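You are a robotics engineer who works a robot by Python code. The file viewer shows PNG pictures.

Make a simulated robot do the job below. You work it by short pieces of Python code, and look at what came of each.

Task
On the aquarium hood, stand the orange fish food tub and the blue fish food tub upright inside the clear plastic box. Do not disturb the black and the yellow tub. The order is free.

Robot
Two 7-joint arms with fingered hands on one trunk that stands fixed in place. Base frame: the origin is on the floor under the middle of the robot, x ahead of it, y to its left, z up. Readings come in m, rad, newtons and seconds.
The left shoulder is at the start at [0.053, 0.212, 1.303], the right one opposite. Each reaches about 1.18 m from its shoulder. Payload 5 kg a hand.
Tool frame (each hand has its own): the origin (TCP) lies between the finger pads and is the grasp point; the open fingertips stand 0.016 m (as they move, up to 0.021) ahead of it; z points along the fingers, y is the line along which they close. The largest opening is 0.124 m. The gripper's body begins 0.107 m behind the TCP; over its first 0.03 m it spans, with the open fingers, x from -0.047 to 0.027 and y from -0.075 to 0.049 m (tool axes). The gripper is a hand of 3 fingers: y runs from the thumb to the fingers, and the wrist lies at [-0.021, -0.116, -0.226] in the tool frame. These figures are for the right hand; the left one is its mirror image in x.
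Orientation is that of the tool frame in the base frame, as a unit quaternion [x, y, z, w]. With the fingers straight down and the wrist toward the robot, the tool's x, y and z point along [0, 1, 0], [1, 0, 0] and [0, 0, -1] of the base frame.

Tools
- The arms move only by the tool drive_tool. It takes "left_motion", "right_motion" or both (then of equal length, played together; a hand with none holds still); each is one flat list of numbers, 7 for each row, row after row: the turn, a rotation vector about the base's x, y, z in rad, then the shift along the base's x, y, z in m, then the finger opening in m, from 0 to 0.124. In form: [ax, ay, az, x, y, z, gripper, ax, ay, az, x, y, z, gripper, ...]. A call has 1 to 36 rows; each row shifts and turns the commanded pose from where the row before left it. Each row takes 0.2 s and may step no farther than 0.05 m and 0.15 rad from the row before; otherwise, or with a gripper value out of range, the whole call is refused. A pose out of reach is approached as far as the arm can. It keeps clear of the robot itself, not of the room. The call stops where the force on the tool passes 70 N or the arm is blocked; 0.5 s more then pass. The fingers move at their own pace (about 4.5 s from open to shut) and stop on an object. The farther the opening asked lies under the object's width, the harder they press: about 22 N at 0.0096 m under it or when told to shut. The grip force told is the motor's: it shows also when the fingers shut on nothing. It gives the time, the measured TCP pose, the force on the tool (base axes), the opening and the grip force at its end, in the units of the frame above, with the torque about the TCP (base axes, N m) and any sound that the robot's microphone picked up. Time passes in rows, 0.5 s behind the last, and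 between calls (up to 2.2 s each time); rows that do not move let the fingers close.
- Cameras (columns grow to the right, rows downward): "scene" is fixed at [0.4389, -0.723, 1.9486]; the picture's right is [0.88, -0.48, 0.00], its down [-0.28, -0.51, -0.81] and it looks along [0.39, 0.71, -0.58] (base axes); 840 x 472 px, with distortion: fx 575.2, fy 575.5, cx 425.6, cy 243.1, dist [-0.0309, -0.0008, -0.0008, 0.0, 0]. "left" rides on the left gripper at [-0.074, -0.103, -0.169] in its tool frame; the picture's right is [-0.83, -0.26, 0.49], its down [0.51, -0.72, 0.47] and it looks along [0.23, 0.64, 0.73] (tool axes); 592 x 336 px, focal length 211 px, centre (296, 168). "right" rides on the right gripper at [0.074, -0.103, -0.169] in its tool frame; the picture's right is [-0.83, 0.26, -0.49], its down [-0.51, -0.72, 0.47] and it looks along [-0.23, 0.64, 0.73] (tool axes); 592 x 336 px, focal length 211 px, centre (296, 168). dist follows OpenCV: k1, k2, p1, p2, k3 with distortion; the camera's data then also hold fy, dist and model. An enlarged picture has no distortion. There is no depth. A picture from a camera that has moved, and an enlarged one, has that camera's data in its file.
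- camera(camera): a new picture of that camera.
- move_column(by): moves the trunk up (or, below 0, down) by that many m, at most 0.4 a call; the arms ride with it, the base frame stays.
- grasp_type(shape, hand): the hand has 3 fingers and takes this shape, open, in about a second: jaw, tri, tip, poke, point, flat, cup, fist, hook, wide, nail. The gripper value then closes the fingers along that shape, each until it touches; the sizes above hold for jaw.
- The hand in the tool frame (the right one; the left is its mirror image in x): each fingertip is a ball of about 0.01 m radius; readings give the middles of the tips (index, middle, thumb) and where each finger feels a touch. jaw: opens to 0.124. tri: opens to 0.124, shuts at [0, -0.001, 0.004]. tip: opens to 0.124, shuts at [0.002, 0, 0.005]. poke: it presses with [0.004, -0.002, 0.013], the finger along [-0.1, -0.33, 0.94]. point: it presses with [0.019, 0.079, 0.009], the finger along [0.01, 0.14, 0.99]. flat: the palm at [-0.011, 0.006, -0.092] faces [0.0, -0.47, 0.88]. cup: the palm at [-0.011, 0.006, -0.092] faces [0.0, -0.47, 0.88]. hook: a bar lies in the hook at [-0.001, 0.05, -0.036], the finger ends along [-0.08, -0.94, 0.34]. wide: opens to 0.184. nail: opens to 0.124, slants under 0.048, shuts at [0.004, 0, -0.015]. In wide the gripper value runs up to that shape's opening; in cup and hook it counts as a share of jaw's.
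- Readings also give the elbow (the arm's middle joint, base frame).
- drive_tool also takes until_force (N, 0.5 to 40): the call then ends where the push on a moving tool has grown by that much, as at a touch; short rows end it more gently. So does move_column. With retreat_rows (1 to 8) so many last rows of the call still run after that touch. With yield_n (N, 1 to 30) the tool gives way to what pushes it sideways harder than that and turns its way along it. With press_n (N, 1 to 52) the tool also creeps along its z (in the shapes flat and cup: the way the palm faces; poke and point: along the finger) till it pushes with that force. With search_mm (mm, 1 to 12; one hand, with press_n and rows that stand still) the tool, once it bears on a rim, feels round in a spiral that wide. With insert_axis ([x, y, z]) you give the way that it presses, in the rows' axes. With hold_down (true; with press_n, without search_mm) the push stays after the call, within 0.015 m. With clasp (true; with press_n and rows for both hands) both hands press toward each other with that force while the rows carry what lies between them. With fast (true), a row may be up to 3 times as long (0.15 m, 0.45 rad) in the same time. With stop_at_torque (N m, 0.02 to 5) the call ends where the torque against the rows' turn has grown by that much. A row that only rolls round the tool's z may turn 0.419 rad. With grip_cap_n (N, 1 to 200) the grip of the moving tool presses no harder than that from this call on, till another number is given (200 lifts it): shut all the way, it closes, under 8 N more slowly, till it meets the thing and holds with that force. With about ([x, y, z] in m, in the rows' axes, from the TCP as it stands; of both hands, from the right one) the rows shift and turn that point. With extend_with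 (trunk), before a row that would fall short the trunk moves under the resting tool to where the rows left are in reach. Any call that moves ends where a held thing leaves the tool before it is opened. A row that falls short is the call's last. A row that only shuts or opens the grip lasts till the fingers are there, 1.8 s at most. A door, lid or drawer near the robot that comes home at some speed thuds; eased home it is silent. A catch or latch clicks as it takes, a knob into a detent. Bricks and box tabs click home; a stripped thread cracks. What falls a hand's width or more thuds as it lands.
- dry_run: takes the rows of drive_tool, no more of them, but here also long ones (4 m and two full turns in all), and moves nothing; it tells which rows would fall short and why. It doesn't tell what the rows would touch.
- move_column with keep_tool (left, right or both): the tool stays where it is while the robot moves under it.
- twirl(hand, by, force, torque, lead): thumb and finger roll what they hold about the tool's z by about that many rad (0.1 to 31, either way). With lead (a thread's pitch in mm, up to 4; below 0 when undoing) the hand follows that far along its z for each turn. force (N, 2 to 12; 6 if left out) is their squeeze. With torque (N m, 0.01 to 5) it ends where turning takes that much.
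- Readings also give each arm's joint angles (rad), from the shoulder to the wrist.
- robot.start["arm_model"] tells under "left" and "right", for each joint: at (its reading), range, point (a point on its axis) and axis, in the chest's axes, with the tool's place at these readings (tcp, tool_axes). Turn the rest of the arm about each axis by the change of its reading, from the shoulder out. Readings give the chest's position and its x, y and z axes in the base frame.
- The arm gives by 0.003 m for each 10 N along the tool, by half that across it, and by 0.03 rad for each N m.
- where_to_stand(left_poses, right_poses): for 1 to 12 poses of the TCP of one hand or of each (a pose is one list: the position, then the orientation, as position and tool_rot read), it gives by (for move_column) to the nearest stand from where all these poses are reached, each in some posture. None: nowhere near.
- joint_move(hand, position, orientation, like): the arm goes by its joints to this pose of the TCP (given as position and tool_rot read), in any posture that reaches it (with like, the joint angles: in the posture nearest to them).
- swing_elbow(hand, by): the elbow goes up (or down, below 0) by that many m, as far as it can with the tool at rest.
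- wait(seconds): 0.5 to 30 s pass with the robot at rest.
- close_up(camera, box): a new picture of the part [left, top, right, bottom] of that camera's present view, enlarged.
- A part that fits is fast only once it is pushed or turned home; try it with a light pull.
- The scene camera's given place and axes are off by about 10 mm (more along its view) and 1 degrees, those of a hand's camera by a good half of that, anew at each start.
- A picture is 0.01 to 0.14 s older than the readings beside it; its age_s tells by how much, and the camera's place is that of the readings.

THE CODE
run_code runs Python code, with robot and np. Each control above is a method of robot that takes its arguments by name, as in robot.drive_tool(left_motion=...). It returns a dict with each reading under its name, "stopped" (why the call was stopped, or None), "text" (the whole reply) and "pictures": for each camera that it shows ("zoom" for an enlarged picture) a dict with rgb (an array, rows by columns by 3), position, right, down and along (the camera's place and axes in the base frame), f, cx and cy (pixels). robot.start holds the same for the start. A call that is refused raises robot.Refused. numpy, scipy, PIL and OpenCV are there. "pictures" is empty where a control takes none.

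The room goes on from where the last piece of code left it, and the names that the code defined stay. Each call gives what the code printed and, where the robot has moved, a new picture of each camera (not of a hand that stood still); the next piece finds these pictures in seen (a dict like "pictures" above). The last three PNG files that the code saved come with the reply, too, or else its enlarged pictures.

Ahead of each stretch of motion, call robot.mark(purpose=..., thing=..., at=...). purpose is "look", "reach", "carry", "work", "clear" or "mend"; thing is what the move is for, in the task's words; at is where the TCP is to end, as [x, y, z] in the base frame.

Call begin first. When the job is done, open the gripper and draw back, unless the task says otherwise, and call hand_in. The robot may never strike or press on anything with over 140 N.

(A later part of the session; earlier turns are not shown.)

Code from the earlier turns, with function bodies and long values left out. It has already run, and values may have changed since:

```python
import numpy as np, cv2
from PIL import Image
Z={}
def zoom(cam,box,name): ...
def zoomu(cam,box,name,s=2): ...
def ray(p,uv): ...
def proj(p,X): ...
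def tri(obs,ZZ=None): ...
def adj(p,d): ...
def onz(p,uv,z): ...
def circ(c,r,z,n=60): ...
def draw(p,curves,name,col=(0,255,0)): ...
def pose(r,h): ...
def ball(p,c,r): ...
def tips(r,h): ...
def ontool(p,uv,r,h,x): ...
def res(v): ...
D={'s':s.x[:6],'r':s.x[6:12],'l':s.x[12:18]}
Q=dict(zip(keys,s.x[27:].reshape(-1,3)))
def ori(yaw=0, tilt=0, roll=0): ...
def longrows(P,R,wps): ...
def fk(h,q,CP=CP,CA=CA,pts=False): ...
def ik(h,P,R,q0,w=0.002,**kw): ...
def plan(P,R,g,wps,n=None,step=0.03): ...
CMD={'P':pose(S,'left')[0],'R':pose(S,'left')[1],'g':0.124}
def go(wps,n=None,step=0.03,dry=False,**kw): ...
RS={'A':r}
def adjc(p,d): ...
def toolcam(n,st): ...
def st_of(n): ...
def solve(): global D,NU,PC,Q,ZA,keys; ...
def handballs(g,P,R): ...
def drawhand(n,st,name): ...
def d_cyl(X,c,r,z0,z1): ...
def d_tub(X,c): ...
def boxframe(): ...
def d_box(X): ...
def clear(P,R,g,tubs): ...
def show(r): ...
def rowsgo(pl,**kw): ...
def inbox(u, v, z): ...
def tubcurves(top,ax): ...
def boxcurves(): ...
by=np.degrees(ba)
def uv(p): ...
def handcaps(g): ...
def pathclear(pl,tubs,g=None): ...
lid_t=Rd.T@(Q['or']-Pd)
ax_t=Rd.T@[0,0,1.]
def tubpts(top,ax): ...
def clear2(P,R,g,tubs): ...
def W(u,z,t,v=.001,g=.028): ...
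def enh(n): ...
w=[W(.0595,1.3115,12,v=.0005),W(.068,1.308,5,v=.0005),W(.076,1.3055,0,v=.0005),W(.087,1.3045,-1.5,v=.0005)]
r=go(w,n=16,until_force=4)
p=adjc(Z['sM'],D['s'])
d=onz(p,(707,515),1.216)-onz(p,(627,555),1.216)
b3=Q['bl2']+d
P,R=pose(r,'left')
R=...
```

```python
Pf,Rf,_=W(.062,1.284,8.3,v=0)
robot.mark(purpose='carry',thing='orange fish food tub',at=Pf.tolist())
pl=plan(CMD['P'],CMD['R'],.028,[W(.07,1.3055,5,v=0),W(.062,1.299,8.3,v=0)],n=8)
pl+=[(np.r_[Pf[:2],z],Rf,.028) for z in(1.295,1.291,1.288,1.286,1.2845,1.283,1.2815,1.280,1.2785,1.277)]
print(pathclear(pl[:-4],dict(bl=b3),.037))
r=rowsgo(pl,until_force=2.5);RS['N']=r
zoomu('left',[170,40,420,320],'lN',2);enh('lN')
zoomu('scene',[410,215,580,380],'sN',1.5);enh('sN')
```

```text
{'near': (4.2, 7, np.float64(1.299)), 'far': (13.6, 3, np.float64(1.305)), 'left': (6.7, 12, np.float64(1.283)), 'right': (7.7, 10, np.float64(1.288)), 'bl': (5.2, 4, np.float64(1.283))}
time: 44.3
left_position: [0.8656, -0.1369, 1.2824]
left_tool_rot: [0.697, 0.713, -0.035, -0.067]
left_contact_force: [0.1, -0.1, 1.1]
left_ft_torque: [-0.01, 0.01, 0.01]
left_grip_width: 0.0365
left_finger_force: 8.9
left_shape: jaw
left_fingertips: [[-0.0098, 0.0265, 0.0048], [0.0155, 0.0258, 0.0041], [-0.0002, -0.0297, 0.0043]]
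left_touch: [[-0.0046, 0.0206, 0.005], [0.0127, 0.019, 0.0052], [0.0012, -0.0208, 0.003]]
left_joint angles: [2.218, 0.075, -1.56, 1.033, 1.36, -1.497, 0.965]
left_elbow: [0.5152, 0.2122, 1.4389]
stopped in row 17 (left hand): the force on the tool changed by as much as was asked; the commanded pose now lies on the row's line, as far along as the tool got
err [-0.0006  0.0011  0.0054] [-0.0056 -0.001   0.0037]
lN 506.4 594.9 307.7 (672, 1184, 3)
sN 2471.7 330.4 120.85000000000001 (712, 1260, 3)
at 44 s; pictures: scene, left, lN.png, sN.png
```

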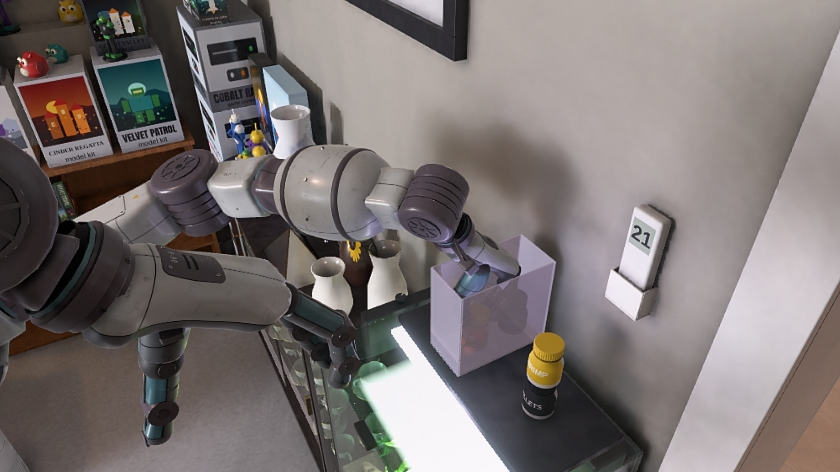

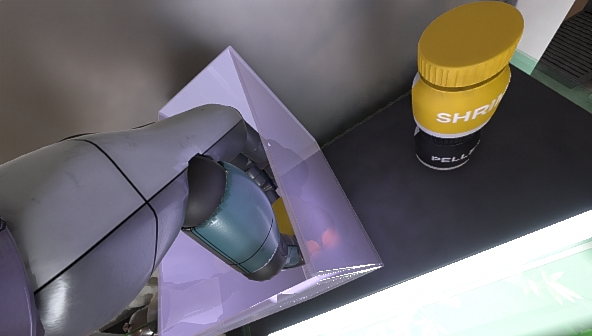

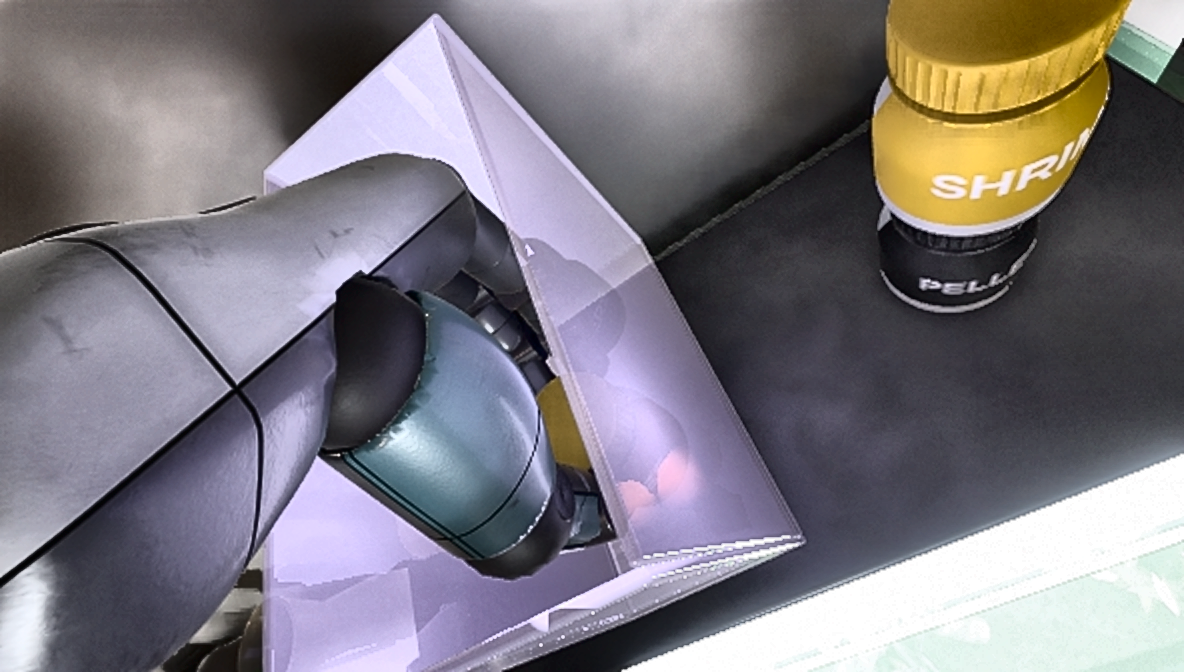

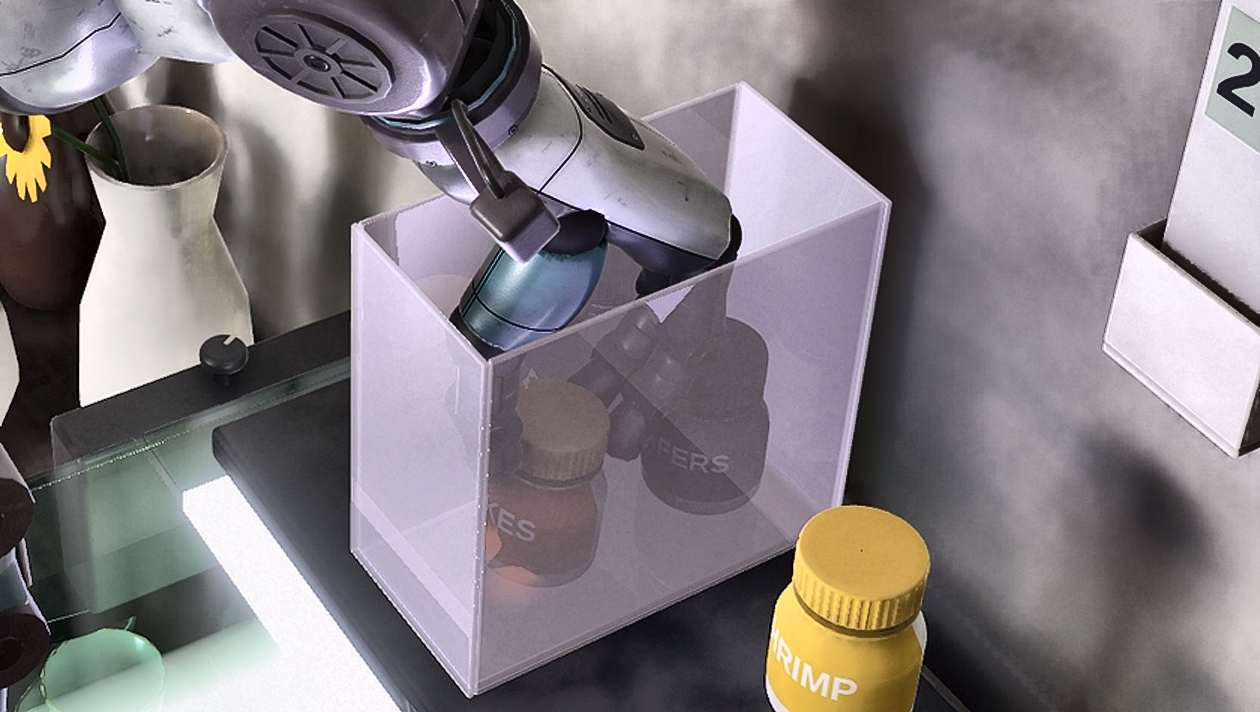

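```python
P=CMD['P'].copy();R=CMD['R']
robot.mark(purpose='clear',thing='orange fish food tub',at=[.79,-.11,1.52])
r=rowsgo([(P,R,.049),(P,R,.049)]);RS['O']=r
zoomu('scene',[410,215,580,380],'sO',1.5);enh('sO')
```

```text
time: 45.7
left_position: [0.8656, -0.1369, 1.2821]
left_tool_rot: [0.697, 0.713, -0.035, -0.067]
left_contact_force: [-0.9, -0.2, -0.5]
left_mean force: [-0.23, 0.01, 0.39]
left_ft_torque: [-0.01, 0.04, 0.04]
left_grip_width: 0.0484
left_finger_force: 0.0
left_shape: jaw
left_fingertips: [[-0.0095, 0.0328, 0.0053], [0.0148, 0.0335, 0.0056], [-0.0008, -0.0341, 0.003]]
left_joint angles: [2.218, 0.075, -1.56, 1.033, 1.36, -1.497, 0.965]
left_elbow: [0.5152, 0.2122, 1.4389]
err [ 0.      0.     -0.0003] [0. 0. 0.]
sO 2471.7 330.4 120.85000000000001 (712, 1260, 3)
at 46 s; pictures: scene, left, sO.png
```

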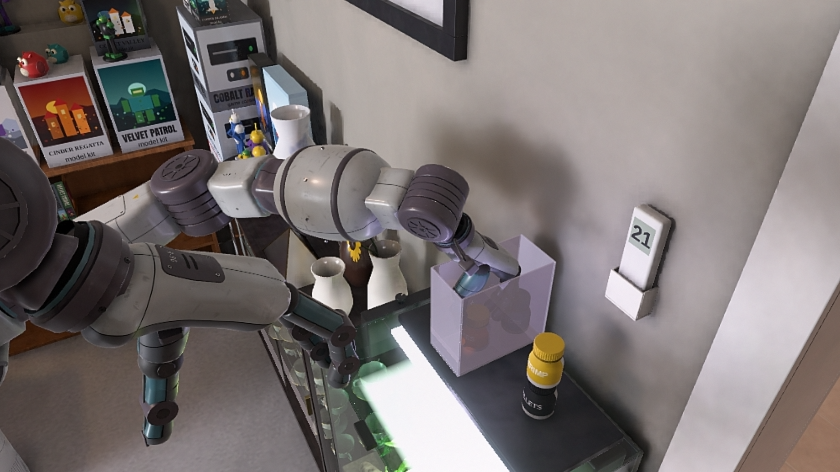

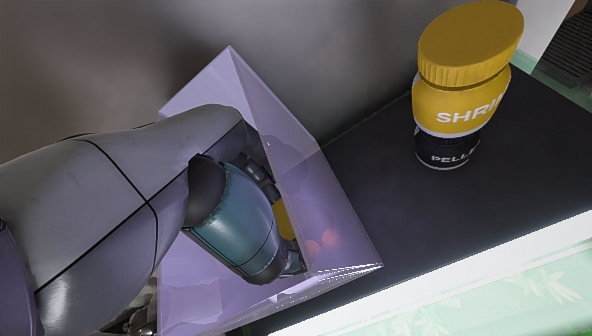

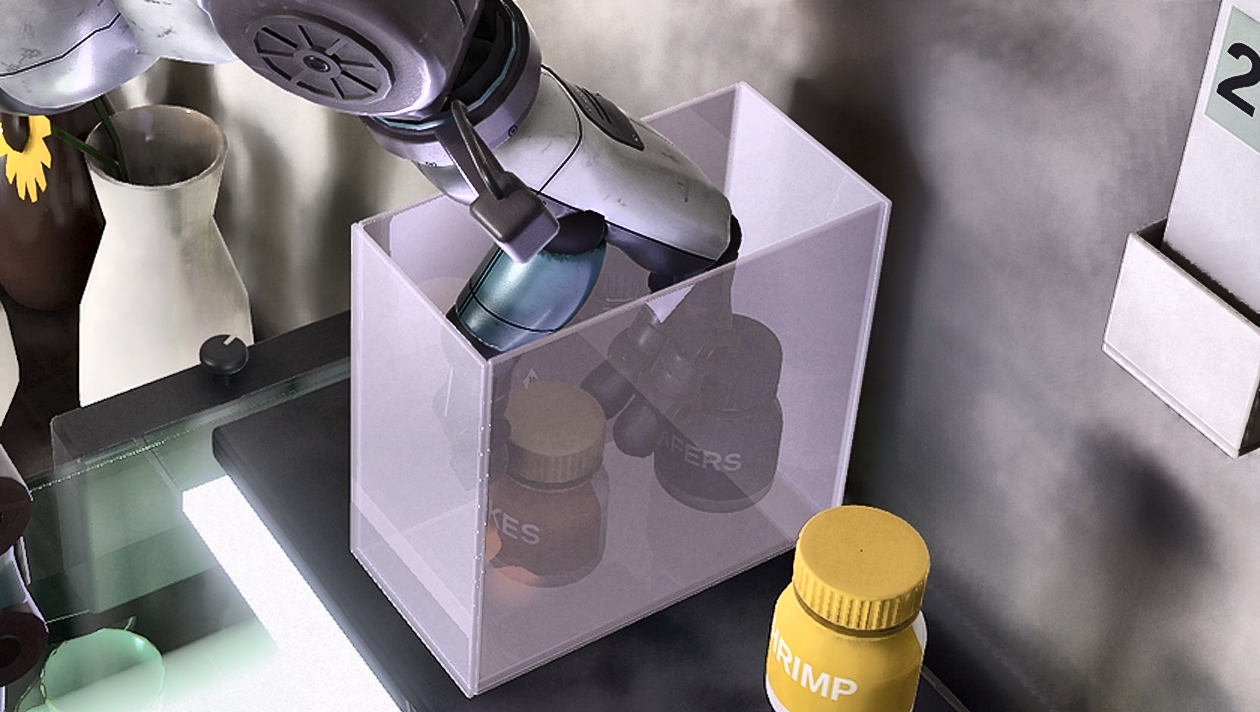

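```python
P=CMD['P'].copy();R=CMD['R']
pl=[(P+[0,0,dz],R,.049) for dz in(.003,.008,.015,.024)]
pl+=[(P+[dx,0,dz],R,.049) for dx,dz in((.002,.036),(.005,.051),(.008,.068),(.009,.087),(.009,.107),(.008,.128))]
tail=[([.868,-.135,1.433],ori(by,7,3),.056),([.856,-.131,1.455],ori(by,6,2.5),.066),([.839,-.126,1.474],ori(by,5,2),.076),([.818,-.12,1.49],ori(by,4,1.5),.086),([.796,-.114,1.503],ori(0,3,1),.096),([.775,-.108,1.514],ori(0,2,.5),.106),([.758,-.103,1.523],ori(0,1,0),.116),([.747,-.10,1.528],ori(0,.3,0),.124),([.743,-.099,1.53],ori(0,0,0),.124)]
pl+=[(np.array(a),b,c) for a,b,c in tail]
print(pathclear(pl,{}));t=robot.dry_run(left_motion=longrows(P,R,pl))['text'];print(t)
assert 'every row is in reach' in t
robot.mark(purpose='clear',thing='orange fish food tub',at=[.743,-.099,1.53])
r=rowsgo(pl);RS['P']=r
zoomu('left',[260,100,460,290],'lP',2)
zoomu('scene',[400,220,620,430],'sP',1.5)
cs=boxcurves()+tubcurves(Q['ye'],np.array([0,0,1.]))[:1]+tubcurves(Q['ye']-[0,0,.0715],np.array([0,0,1.]))[2:]
draw(adjc(Z['sP'],D['s']),cs,'o1.png')
```

```text
{'near': (3.0, 7, np.float64(1.285)), 'far': (19.6, 3, np.float64(1.35)), 'left': (5.3, 12, np.float64(1.285)), 'right': (9.5, 10, np.float64(1.285))}
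every row is in reach
left fingertips at the last pose, as now bent (base frame): [[0.778, -0.108, 1.525], [0.779, -0.084, 1.525], [0.71, -0.099, 1.527]]
time: 50.0
left_position: [0.7436, -0.0997, 1.5308]
left_tool_rot: [0.705, 0.709, 0.0, 0.0]
left_contact_force: [-0.2, -0.1, -0.7]
left_ft_torque: [0.0, -0.02, -0.01]
left_grip_width: 0.1096
left_finger_force: 0.1
left_shape: jaw
left_fingertips: [[-0.0087, 0.063, 0.0045], [0.0159, 0.0645, 0.0049], [0.0009, -0.0657, 0.0041]]
left_joint angles: [2.498, 0.215, -1.407, 1.257, 1.449, -1.688, 1.03]
left_elbow: [0.45, 0.279, 1.5619]
err [ 0.0006 -0.0007  0.0008] [0.     0.     0.0057]
lP 746.2 366.1 241.1 (672, 1184, 3)
sP 1936.0500000000002 343.9 77.94999999999999 (712, 1260, 3)
at 51 s; pictures: scene, left, lP.png, sP.png, o1.png
```

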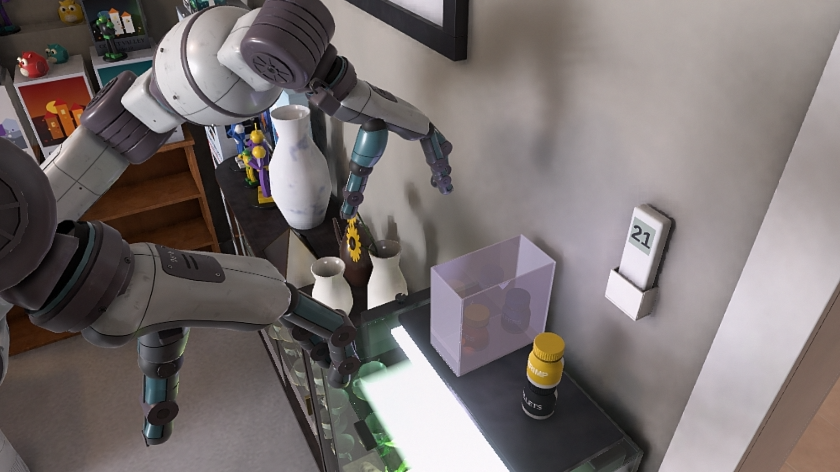

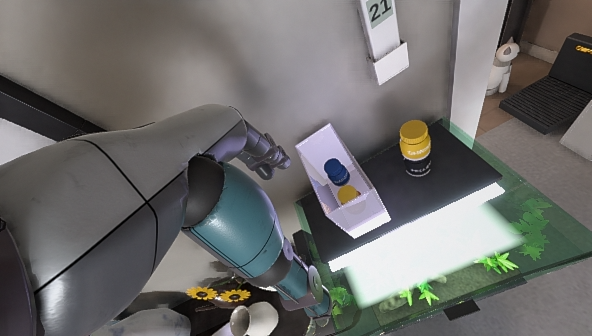

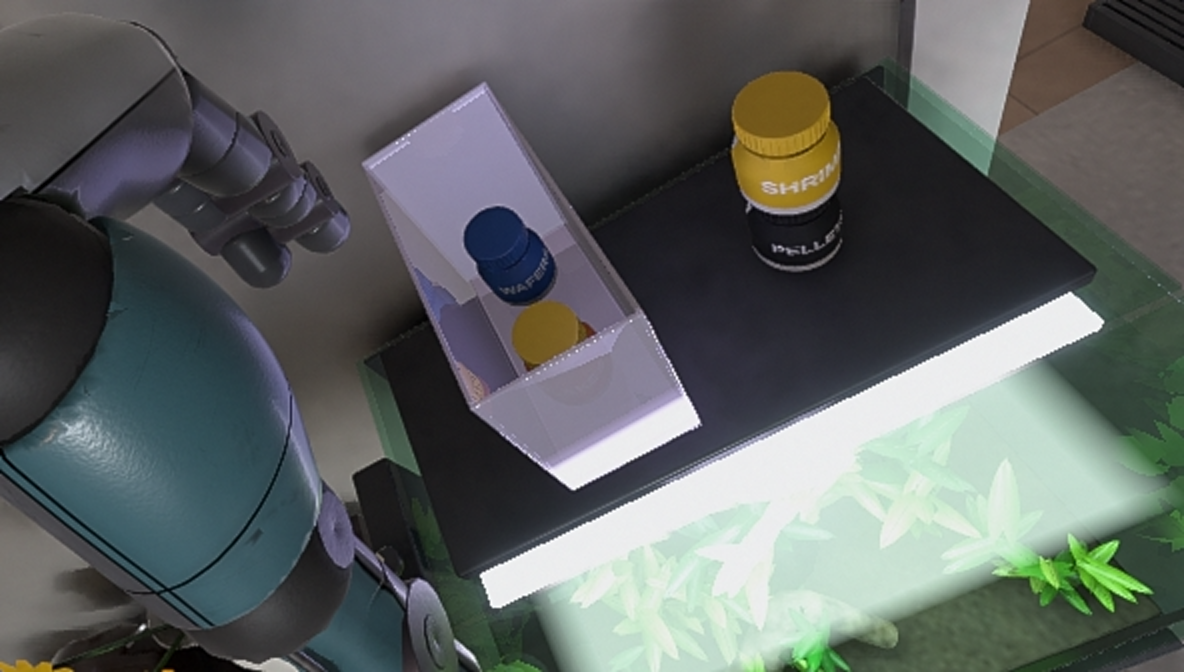

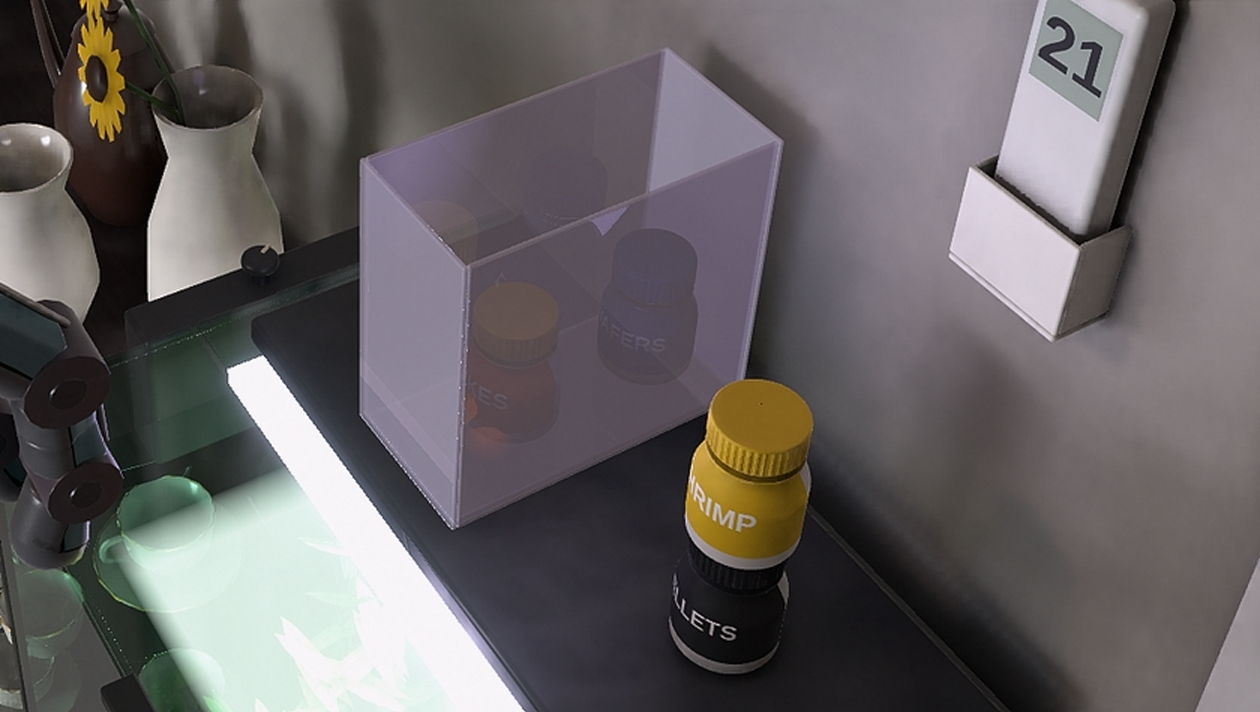

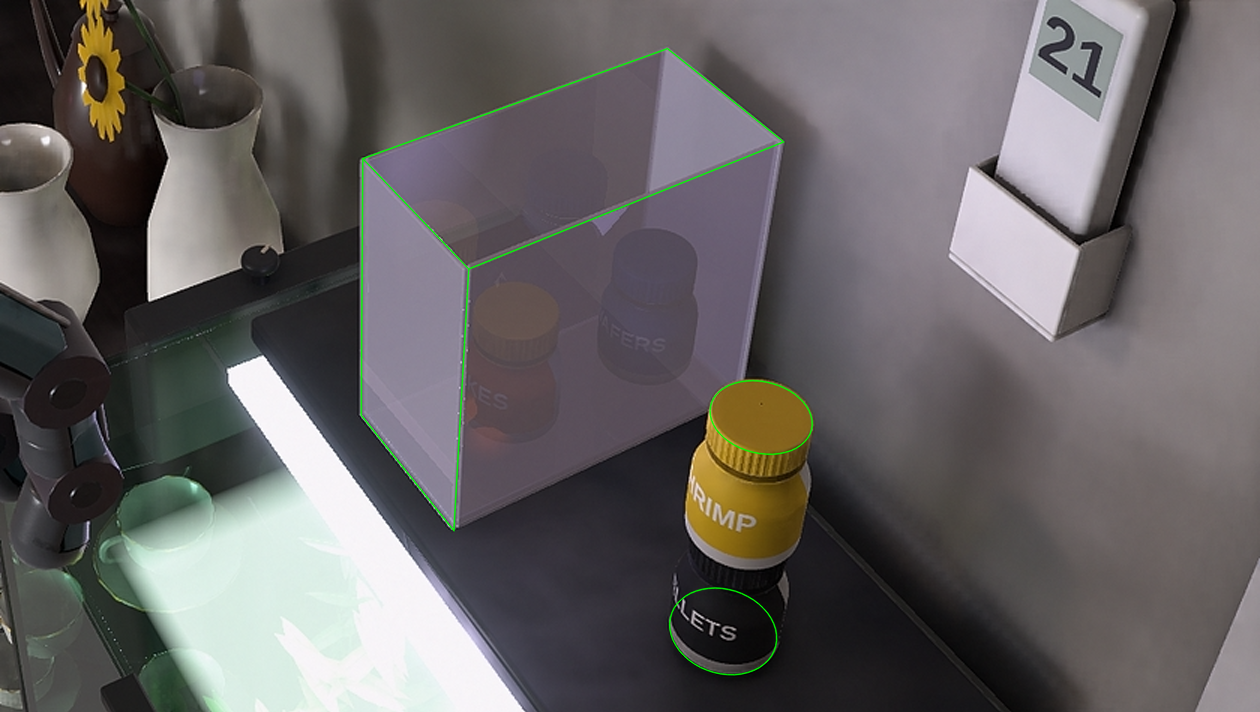

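Request:
hand_in()

```text
Handed in.
```

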